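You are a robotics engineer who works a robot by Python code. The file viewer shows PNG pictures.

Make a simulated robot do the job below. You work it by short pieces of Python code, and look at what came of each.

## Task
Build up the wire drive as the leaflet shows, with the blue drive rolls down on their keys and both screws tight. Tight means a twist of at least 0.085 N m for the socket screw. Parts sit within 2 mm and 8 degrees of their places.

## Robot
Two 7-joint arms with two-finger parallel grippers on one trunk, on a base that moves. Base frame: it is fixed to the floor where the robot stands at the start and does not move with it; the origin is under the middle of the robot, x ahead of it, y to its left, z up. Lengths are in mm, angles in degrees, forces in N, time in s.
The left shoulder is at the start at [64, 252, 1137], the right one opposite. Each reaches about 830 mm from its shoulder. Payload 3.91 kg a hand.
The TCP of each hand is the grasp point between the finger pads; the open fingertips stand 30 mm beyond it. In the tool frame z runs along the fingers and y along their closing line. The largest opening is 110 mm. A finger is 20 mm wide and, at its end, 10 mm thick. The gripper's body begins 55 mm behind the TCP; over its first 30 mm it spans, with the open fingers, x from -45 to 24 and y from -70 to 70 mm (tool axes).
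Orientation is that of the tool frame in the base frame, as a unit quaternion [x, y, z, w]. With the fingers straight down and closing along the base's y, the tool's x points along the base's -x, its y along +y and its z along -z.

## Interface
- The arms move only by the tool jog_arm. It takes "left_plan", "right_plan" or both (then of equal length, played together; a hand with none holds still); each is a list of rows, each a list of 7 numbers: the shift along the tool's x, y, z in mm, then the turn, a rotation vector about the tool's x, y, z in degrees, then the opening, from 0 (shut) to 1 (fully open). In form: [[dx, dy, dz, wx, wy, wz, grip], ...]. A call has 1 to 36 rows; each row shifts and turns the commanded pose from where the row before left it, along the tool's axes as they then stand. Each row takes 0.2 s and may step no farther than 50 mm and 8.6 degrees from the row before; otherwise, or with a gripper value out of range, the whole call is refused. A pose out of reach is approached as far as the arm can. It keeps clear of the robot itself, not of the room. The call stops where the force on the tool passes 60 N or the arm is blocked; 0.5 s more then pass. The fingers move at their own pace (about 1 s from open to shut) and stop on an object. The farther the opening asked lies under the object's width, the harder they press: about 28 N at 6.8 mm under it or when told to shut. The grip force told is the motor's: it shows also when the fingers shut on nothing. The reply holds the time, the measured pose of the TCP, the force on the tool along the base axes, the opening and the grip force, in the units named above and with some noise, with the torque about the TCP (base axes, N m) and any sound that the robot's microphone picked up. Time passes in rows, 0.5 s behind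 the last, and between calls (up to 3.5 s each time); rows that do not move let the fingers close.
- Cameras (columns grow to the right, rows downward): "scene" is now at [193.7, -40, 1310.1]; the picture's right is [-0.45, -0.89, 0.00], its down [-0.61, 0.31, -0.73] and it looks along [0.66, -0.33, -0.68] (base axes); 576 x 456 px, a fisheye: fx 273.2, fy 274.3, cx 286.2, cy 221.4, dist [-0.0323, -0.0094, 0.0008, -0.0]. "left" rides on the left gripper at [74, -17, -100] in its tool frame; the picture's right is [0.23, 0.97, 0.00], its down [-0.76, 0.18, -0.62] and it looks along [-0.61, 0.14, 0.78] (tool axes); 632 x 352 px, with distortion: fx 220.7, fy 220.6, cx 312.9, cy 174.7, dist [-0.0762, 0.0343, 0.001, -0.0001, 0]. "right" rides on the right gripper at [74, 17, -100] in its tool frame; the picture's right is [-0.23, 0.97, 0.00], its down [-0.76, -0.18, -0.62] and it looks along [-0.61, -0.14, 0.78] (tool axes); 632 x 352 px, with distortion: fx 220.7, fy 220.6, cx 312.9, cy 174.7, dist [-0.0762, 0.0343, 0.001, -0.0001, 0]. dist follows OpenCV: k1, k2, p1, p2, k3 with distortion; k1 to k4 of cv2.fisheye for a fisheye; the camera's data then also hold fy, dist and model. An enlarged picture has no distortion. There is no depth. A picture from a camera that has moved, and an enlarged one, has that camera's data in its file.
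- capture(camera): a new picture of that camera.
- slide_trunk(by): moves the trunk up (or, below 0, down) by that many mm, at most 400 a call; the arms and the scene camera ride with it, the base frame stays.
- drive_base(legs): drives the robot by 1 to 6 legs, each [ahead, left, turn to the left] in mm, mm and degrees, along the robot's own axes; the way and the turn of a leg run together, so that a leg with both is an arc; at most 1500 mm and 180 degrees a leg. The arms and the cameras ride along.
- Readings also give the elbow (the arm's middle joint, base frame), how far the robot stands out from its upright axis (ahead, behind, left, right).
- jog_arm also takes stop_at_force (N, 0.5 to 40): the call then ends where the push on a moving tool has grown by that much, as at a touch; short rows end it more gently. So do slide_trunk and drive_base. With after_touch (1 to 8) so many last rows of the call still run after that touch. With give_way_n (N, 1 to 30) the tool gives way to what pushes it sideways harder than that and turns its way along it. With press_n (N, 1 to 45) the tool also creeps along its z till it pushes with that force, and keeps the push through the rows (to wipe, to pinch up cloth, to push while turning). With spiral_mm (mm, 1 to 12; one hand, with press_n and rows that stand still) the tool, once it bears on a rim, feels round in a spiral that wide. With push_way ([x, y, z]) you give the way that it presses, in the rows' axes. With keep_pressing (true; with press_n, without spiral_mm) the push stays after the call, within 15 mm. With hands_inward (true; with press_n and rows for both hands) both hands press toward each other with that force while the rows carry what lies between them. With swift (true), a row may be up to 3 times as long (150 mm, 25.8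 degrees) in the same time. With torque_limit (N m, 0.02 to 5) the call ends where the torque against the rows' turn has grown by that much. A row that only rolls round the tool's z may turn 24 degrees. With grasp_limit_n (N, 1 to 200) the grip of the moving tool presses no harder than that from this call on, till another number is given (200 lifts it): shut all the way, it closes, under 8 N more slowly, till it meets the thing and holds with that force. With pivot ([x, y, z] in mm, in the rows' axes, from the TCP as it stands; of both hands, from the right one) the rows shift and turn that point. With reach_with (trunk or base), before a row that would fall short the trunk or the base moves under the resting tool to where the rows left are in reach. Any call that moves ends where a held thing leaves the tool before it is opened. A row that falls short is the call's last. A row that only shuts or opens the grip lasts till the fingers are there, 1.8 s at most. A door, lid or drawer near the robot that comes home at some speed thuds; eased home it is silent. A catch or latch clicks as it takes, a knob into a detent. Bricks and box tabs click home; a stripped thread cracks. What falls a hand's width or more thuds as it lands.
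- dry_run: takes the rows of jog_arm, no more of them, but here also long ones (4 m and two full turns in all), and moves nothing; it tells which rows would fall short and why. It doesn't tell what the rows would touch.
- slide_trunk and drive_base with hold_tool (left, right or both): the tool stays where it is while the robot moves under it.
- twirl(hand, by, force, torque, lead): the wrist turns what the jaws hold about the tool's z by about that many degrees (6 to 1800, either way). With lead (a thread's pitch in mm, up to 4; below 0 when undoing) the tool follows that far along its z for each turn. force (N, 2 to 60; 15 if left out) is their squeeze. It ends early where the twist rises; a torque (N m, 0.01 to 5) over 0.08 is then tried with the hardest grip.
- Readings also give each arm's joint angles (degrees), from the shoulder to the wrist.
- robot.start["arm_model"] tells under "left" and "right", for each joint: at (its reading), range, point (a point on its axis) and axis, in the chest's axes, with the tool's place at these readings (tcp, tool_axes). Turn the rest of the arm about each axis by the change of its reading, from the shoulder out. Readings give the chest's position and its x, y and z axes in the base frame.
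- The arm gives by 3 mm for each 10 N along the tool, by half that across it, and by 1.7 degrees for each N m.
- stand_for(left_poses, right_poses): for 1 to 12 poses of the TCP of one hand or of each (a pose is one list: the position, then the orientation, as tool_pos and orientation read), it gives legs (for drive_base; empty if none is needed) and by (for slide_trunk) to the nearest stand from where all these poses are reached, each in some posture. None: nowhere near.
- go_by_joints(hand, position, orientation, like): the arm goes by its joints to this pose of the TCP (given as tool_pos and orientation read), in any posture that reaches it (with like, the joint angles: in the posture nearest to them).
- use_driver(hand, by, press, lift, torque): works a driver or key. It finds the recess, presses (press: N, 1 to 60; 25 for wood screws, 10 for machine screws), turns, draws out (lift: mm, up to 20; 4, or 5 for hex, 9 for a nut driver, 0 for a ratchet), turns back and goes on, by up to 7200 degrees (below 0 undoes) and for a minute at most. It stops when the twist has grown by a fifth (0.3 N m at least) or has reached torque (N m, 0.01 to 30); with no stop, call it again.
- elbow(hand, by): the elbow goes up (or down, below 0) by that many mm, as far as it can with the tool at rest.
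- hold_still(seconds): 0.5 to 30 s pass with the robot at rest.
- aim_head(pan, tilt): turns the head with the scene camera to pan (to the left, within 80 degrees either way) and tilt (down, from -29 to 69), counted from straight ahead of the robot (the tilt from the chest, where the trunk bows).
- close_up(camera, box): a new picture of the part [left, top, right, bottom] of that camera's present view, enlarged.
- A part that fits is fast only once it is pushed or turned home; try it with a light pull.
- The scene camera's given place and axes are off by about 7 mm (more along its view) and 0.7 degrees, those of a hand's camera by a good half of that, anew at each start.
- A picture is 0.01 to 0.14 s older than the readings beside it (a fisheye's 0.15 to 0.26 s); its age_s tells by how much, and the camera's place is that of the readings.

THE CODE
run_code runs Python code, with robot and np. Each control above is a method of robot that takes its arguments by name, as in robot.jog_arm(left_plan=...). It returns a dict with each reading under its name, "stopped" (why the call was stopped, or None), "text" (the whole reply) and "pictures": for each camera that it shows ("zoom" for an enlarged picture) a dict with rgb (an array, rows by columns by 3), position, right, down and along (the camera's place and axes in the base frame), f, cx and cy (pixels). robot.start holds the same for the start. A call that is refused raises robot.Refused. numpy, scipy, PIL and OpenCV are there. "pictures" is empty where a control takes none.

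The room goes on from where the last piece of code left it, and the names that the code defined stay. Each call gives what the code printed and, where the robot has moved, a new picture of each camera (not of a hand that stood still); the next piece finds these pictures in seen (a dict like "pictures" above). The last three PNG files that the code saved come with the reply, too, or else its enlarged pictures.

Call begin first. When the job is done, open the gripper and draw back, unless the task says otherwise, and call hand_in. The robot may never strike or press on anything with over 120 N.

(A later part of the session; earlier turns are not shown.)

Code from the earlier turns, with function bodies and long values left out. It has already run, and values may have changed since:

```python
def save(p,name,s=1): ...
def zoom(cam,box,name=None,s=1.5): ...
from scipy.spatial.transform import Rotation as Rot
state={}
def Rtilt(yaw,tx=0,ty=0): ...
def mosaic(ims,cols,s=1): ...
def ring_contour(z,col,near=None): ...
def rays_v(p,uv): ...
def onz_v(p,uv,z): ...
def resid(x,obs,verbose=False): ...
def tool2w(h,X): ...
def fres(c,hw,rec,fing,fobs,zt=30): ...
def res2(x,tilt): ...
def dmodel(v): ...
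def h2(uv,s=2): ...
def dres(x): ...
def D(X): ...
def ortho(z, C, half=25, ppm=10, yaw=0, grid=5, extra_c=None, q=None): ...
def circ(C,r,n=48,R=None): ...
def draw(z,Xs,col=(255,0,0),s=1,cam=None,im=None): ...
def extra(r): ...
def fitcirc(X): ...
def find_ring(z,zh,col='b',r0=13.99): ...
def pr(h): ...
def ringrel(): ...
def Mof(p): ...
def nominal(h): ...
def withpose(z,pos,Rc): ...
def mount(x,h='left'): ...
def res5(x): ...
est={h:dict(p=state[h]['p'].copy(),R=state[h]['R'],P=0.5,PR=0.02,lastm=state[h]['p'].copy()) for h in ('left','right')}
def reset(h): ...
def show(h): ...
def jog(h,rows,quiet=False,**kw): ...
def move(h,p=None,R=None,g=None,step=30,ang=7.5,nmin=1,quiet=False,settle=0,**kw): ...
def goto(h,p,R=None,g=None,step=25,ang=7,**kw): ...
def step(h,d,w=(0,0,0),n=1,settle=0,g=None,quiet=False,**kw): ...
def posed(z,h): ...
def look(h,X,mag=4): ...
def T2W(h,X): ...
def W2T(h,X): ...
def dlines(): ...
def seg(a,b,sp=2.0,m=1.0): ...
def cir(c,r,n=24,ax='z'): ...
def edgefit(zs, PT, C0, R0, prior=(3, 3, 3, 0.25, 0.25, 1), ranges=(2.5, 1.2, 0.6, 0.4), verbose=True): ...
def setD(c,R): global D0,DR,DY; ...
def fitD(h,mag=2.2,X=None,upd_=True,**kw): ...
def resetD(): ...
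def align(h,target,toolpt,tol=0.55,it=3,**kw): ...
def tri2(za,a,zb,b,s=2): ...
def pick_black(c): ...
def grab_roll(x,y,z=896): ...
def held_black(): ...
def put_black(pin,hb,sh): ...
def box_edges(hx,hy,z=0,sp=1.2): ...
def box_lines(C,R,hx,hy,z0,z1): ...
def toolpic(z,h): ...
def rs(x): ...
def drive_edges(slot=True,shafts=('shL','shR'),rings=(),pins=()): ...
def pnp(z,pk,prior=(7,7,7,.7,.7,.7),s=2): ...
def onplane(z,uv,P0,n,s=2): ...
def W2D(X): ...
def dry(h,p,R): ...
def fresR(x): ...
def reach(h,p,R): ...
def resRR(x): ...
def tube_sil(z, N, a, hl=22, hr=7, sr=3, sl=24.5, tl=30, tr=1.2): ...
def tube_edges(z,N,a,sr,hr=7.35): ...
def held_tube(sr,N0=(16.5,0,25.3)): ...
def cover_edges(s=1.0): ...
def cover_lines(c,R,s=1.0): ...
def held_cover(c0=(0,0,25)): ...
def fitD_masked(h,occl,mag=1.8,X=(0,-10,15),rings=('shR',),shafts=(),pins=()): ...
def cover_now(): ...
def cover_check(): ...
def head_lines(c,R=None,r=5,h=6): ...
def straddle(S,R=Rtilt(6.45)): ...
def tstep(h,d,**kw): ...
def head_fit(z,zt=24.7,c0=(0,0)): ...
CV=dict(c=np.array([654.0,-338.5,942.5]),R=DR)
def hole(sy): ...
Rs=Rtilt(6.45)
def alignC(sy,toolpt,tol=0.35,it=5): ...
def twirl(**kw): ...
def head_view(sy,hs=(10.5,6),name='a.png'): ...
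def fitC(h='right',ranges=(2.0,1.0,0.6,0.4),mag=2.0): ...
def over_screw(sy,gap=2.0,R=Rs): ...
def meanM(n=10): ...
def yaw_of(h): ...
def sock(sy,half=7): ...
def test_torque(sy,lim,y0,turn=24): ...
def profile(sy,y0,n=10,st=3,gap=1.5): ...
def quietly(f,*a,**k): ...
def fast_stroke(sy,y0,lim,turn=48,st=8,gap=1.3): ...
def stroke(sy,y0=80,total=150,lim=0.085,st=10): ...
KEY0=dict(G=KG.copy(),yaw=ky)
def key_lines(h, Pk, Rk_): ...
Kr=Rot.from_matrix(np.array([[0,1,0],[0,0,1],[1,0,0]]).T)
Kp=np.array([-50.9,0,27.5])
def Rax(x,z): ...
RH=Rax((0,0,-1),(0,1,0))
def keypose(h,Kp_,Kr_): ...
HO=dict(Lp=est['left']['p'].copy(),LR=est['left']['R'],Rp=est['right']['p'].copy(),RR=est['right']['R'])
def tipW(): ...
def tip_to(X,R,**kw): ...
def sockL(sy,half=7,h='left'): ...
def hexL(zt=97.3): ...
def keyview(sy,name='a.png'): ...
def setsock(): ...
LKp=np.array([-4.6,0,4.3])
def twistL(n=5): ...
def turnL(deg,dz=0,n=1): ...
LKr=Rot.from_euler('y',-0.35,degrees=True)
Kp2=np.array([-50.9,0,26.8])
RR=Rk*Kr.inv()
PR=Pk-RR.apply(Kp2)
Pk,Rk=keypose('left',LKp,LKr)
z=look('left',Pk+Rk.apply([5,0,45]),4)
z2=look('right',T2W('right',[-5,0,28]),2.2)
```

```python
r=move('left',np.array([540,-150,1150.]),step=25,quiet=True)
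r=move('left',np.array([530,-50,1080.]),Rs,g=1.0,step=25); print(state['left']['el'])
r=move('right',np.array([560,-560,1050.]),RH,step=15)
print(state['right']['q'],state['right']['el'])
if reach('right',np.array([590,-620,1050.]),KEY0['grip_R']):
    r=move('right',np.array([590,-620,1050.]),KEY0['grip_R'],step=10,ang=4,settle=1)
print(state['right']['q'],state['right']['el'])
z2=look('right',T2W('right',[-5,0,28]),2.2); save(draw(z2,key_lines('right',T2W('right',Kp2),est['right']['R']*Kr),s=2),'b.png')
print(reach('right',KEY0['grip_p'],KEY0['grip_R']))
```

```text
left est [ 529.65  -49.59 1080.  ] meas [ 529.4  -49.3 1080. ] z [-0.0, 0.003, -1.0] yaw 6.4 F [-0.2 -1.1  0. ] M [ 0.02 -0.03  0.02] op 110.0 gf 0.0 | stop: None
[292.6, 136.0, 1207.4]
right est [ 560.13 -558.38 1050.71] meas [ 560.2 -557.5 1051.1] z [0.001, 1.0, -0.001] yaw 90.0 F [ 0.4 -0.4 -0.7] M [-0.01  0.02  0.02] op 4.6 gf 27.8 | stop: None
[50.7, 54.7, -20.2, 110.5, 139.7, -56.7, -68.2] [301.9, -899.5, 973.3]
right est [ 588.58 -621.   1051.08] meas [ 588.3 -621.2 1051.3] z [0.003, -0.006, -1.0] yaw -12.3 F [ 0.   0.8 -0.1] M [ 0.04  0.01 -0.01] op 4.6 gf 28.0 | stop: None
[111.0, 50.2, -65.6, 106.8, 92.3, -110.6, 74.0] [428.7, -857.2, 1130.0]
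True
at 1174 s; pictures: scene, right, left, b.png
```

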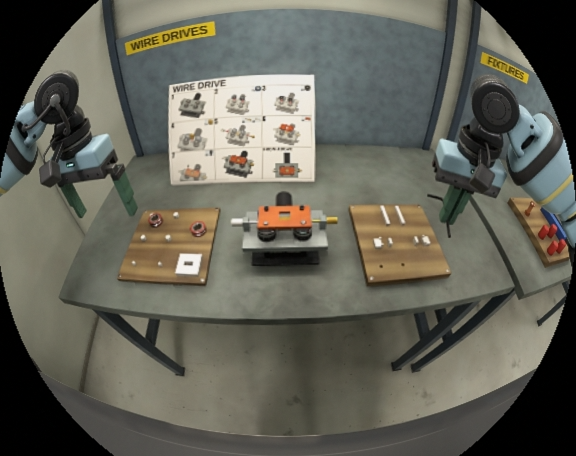

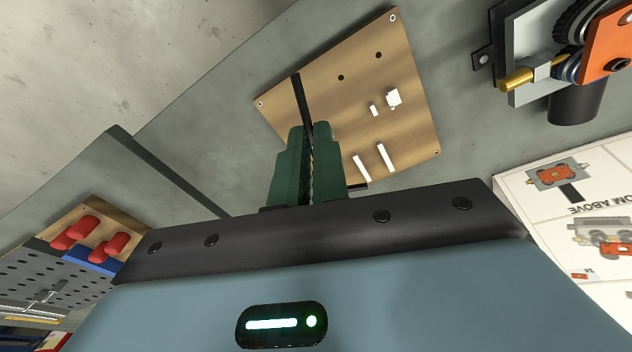

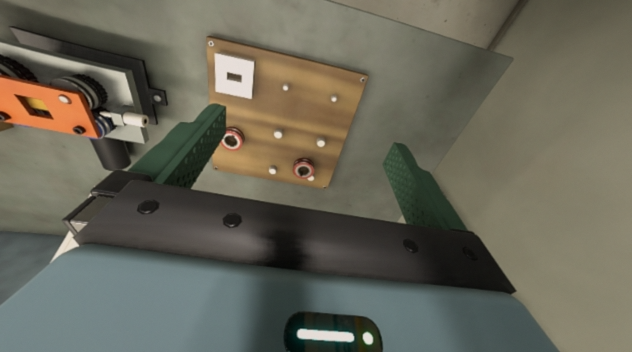

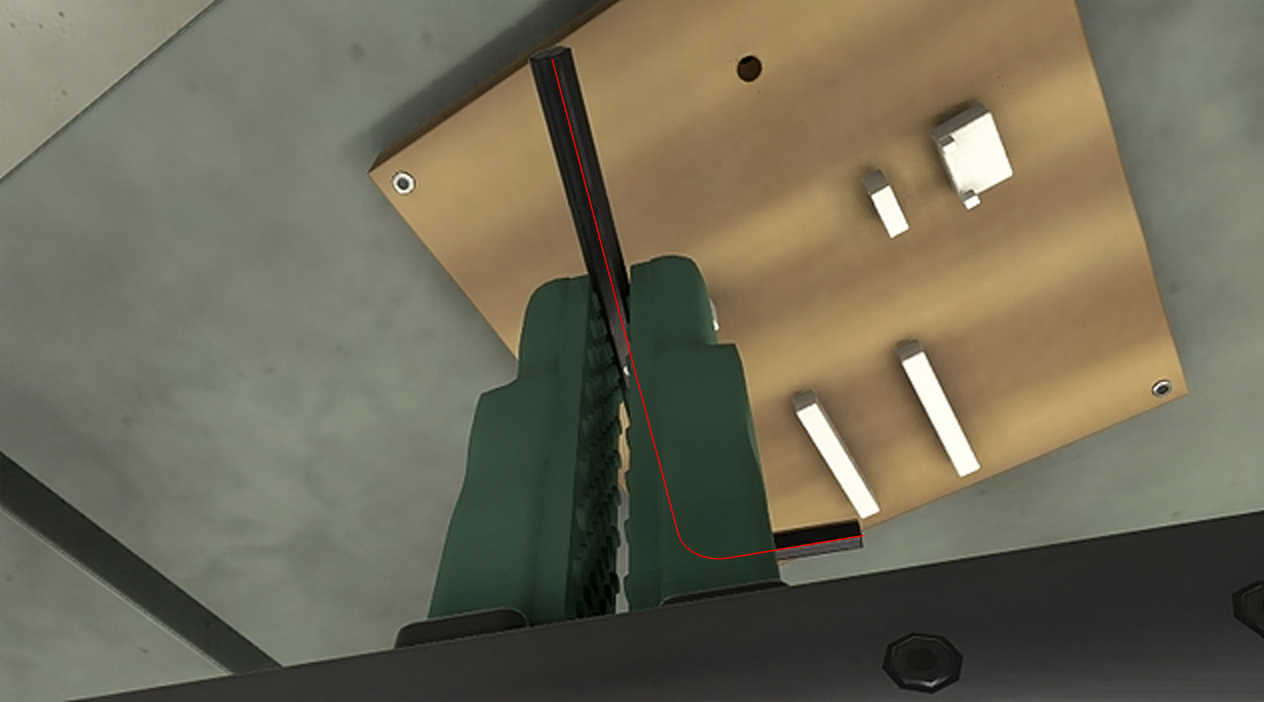

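```python
G=KEY0['grip_p']; GR=KEY0['grip_R']
r=move('right',G+[-8,15,150],GR,step=20); print(state['right']['q'],state['right']['el'])
r=goto('right',G+[0,0,25],GR,step=15); print(state['right']['q'],state['right']['el'])
r=move('right',G+[0,0,6],GR,step=4,stop_at_force=3)
if not r['stopped']:
    r=jog('right',[[0,0,1,0,0,0,0.0]]*10,stop_at_force=2.5)
z2=look('right',T2W('right',[-5,0,28]),2.2); save(draw(z2,key_lines('right',T2W('right',Kp2),est['right']['R']*Kr),s=2),'b.png')
```

```text
right est [ 665.45 -852.25 1027.55] meas [ 665.4 -852.3 1027. ] z [0.003, -0.002, -1.0] yaw -12.6 F [-0.1 -0.5  0.1] M [ 0.01 -0.02  0.02] op 4.6 gf 28.4 | stop: None
[114.8, 63.4, -74.3, 75.8, 85.6, -103.6, 29.8] [369.2, -910.2, 1145.3]
right est [ 673.94 -867.63  904.1 ] meas [ 674.5 -868.5  903.6] z [0.001, -0.002, -1.0] yaw -12.2 F [ 0.  -0.8 -0.7] M [-0.02 -0.01  0.  ] op 4.6 gf 27.6 | stop: None
[102.0, 63.0, -77.3, 71.7, 83.7, -88.0, 25.7] [369.1, -912.3, 1108.5]
right est [ 674.15 -867.01  885.66] meas [ 675.5 -866.8  886.3] z [0.001, -0.002, -1.0] yaw -12.3 F [-0.4 -0.5  0. ] M [ 0.    0.02 -0.03] op 4.6 gf 28.1 | stop: None
right est [ 673.3 -867.6  880.2] meas [ 673.3 -867.6  880.2] z [0.002, -0.004, -1.0] yaw -12.2 F [ 0.4 -0.3  0.7] M [0.01 0.   0.04] op 4.6 gf 27.9 | stop: stopped in row 9 (right hand): the force on the tool changed by as much as was asked; the commanded pose now lies on the row's line, as far along as the tool got
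    ["stopped in row 9 (right hand): the force on the tool changed by as much as was asked; the commanded pose now lies on the row's line, as far along as the tool got"]
at 1184 s; pictures: scene, right, b.png
```

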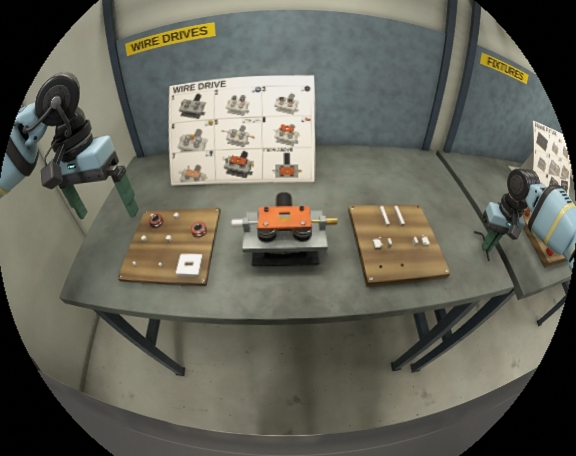

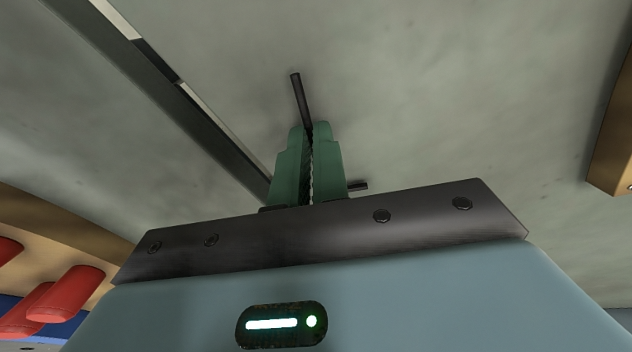

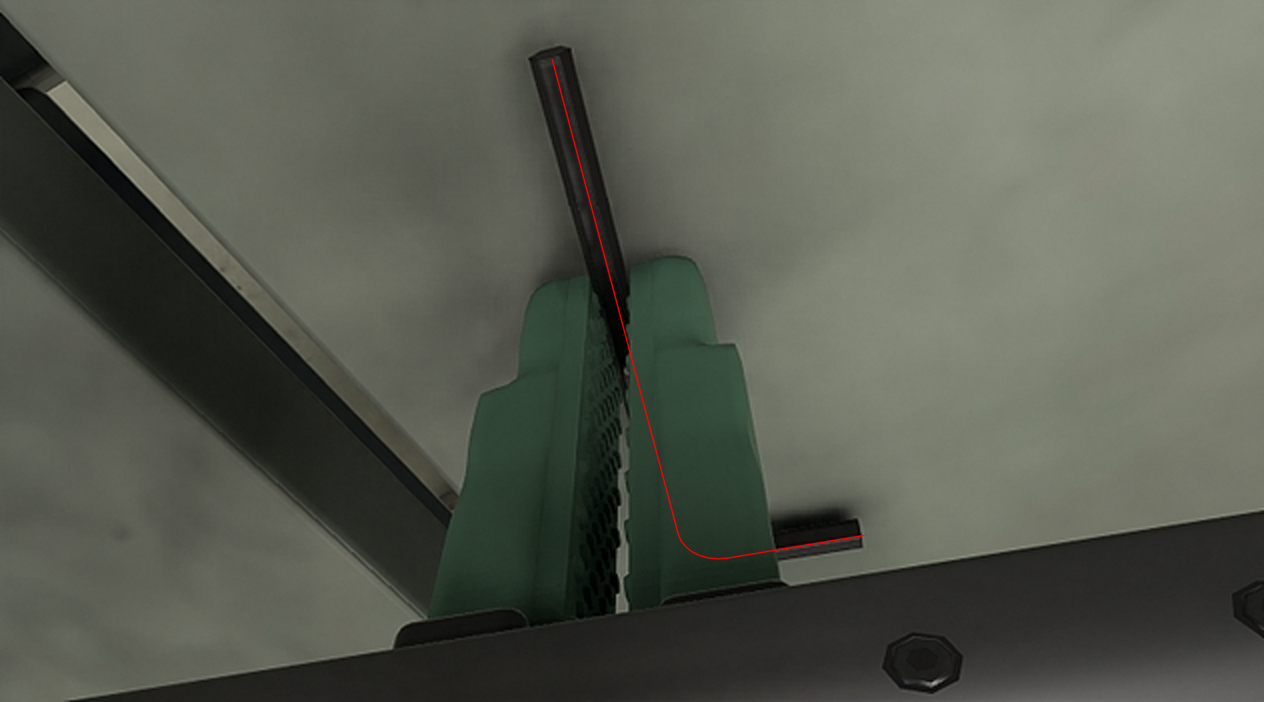

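```python
r=jog('right',[[0,0,0.4,0,0,0,0.0],[0,0,0,0,0,0,0.0]])
r=jog('right',[[0,0,0,0,0,0,0.08],[0,0,0,0,0,0,0.14],[0,0,0,0,0,0,0.2],[0,0,0,0,0,0,0.2]])
r=move('right',est['right']['p']+[0,0,60],step=8,settle=1)
Pk0=G+GR.apply(Kp); Rk0=GR*Kr
z2=look('right',G+[0,0,-28],2.5); save(draw(z2,key_lines('right',Pk0,Rk0),s=2),'b.png')
```

```text
right est [ 673.3 -867.6  879.8] meas [ 673.3 -867.6  880.2] z [0.002, -0.004, -1.0] yaw -12.2 F [0.6 0.2 0.4] M [ 0.01  0.03 -0.01] op 4.6 gf 28.1 | stop: None
right est [ 673.8  -866.84  880.05] meas [ 674.3 -866.1  880.3] z [0.002, -0.001, -1.0] yaw -12.2 F [-0.04  0.14  1.97] M [-0.01 -0.01  0.02] op 21.2 gf 0.1 | stop: None
right est [ 673.52 -866.83  939.59] meas [ 673.1 -866.8  938.9] z [0.002, 0.001, -1.0] yaw -12.2 F [0.2 0.4 0.3] M [-0.01  0.03 -0.02] op 21.7 gf 0.1 | stop: None
at 1188 s; pictures: scene, right, b.png
```

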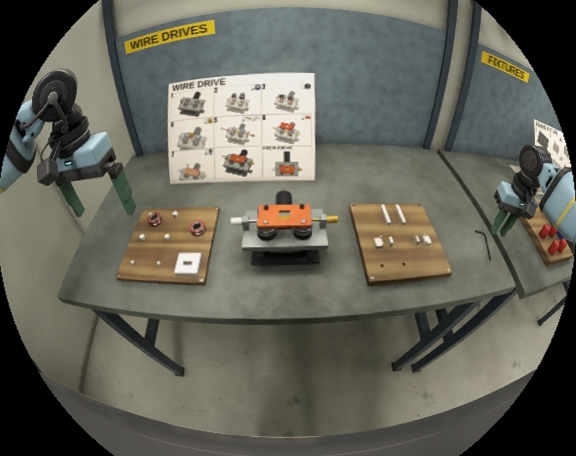

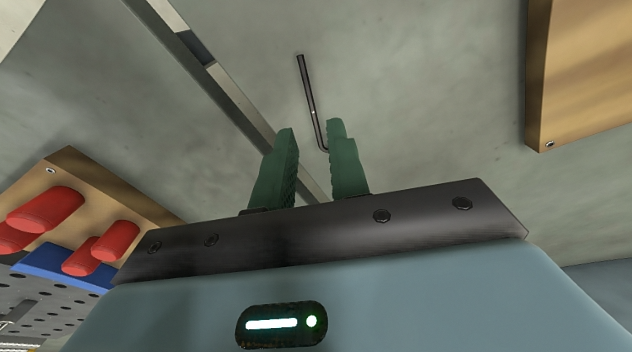

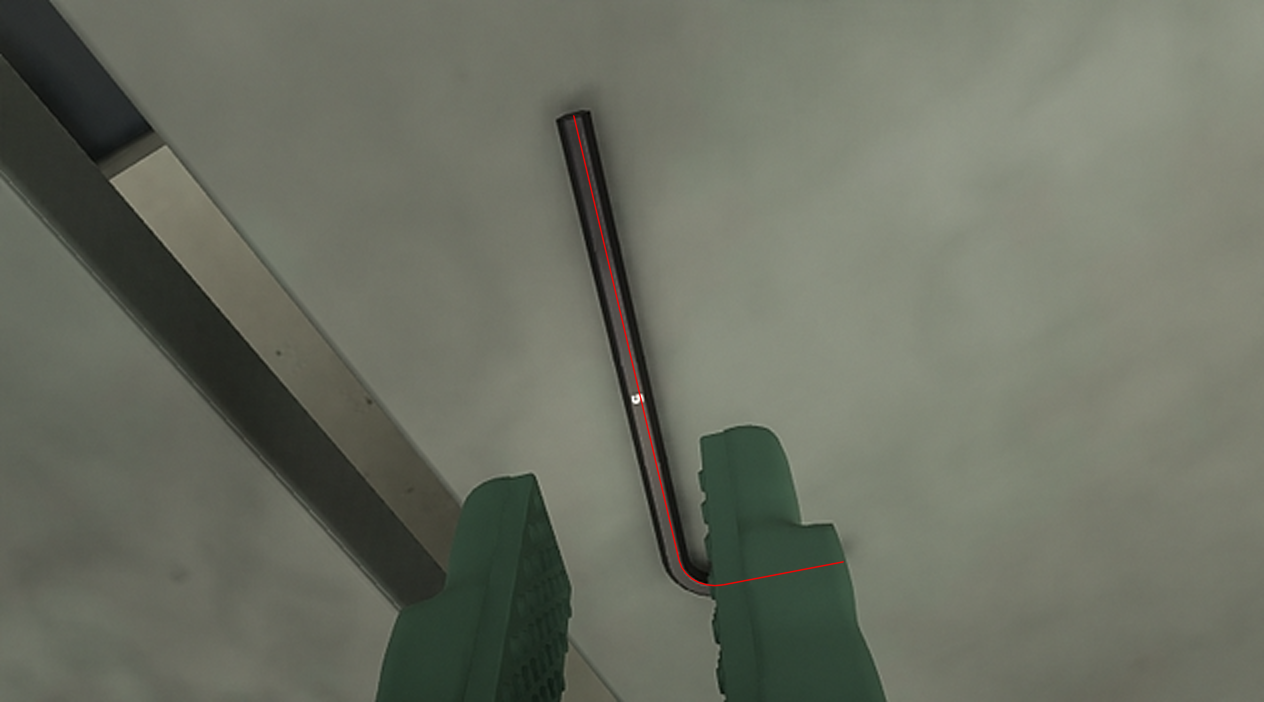

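```python
r=move('right',G+[-8,15,170],GR,step=20,quiet=True)
r=move('right',np.array([590,-620,1060.]),Rs,g=1.0,step=25)
z1=zoom('scene',[160,68,325,190]); 
z2=zoom('scene',[225,185,345,275])
save(z1,'a.png',2); save(z2,'b.png',2)
z3=look('right',CV['c']+[0,-20,-15],3); save(z3,'c.png',2)
```

```text
right est [ 589.13 -620.16 1058.89] meas [ 588.9 -620.2 1058.6] z [-0.002, -0.003, -1.0] yaw 6.3 F [-0.6 -0.4 -0.1] M [-0.01  0.03 -0.06] op 110.1 gf 0.0 | stop: None
at 1192 s; pictures: scene, right, a.png, b.png, c.png
```

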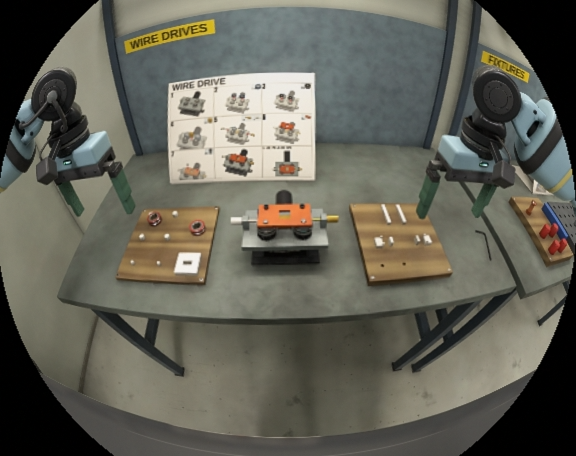

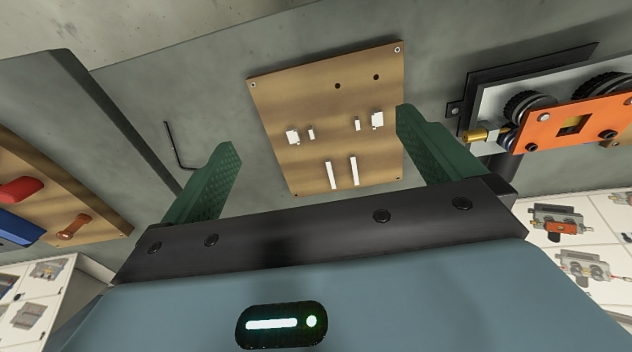

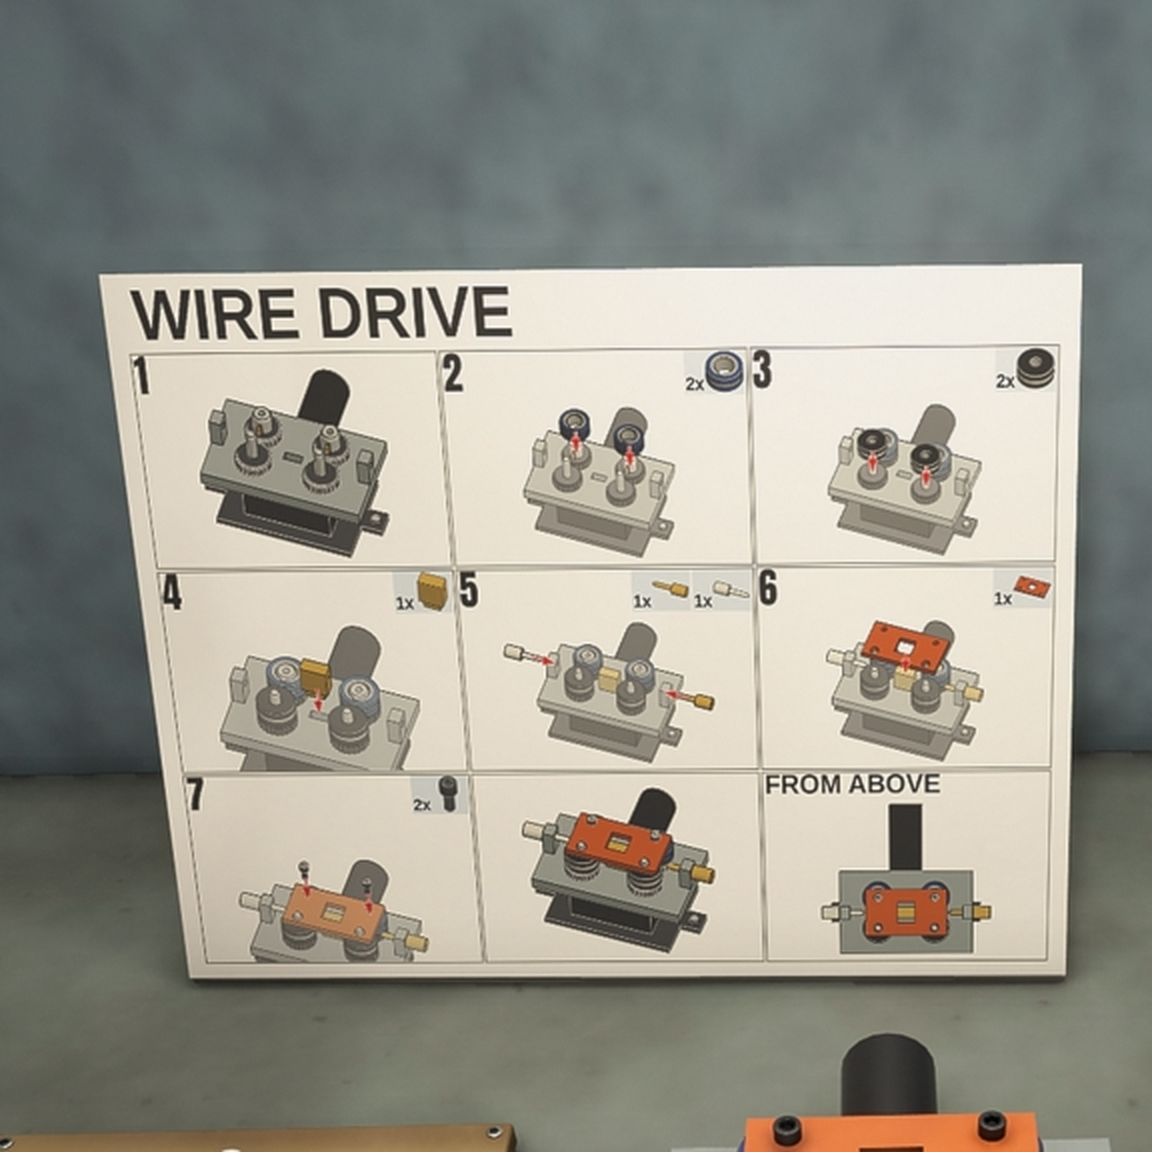

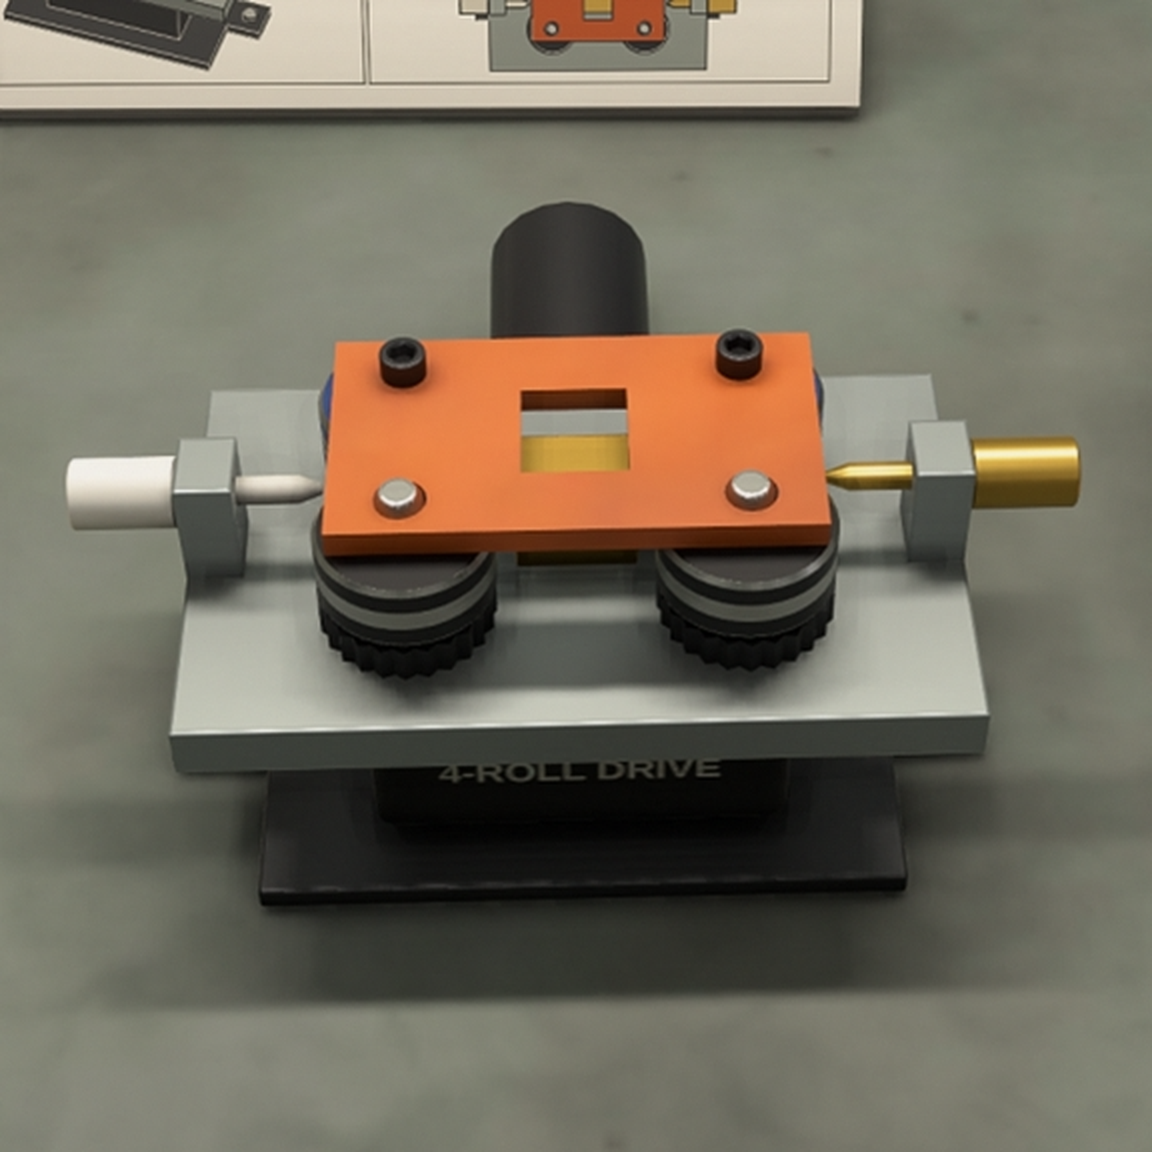

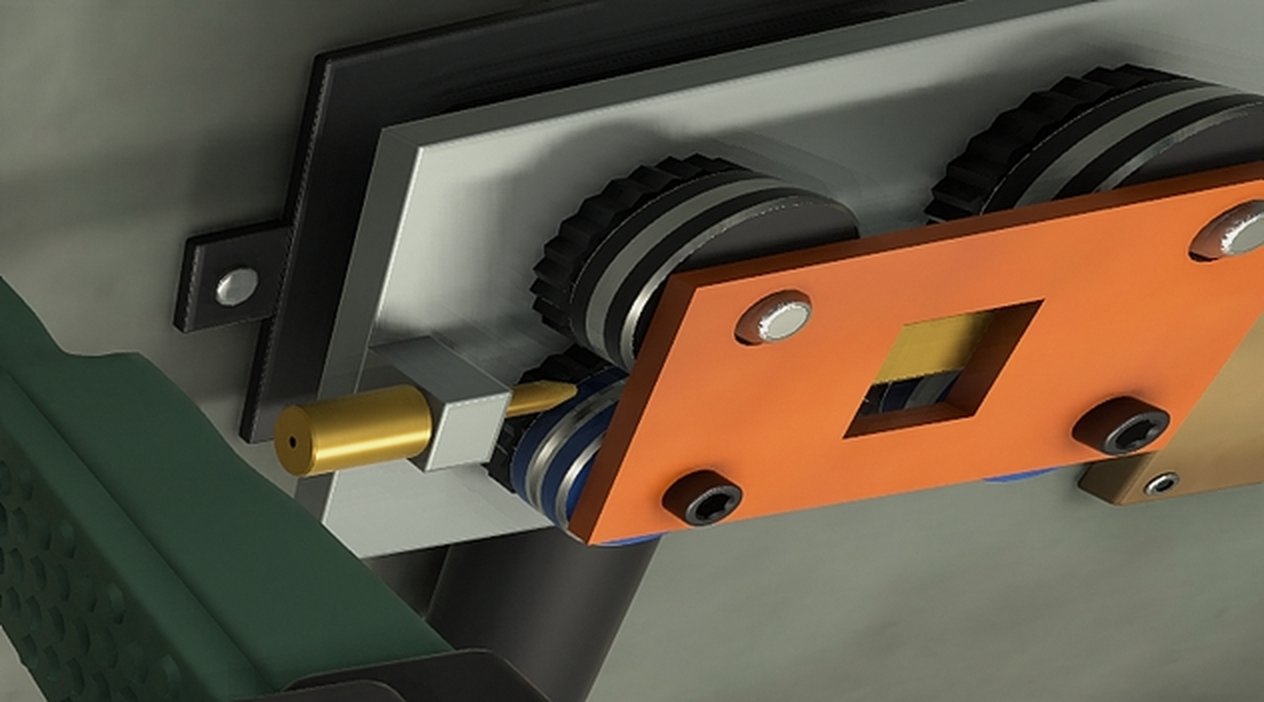

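Request:
hand_in()

```text
Handed in.
```

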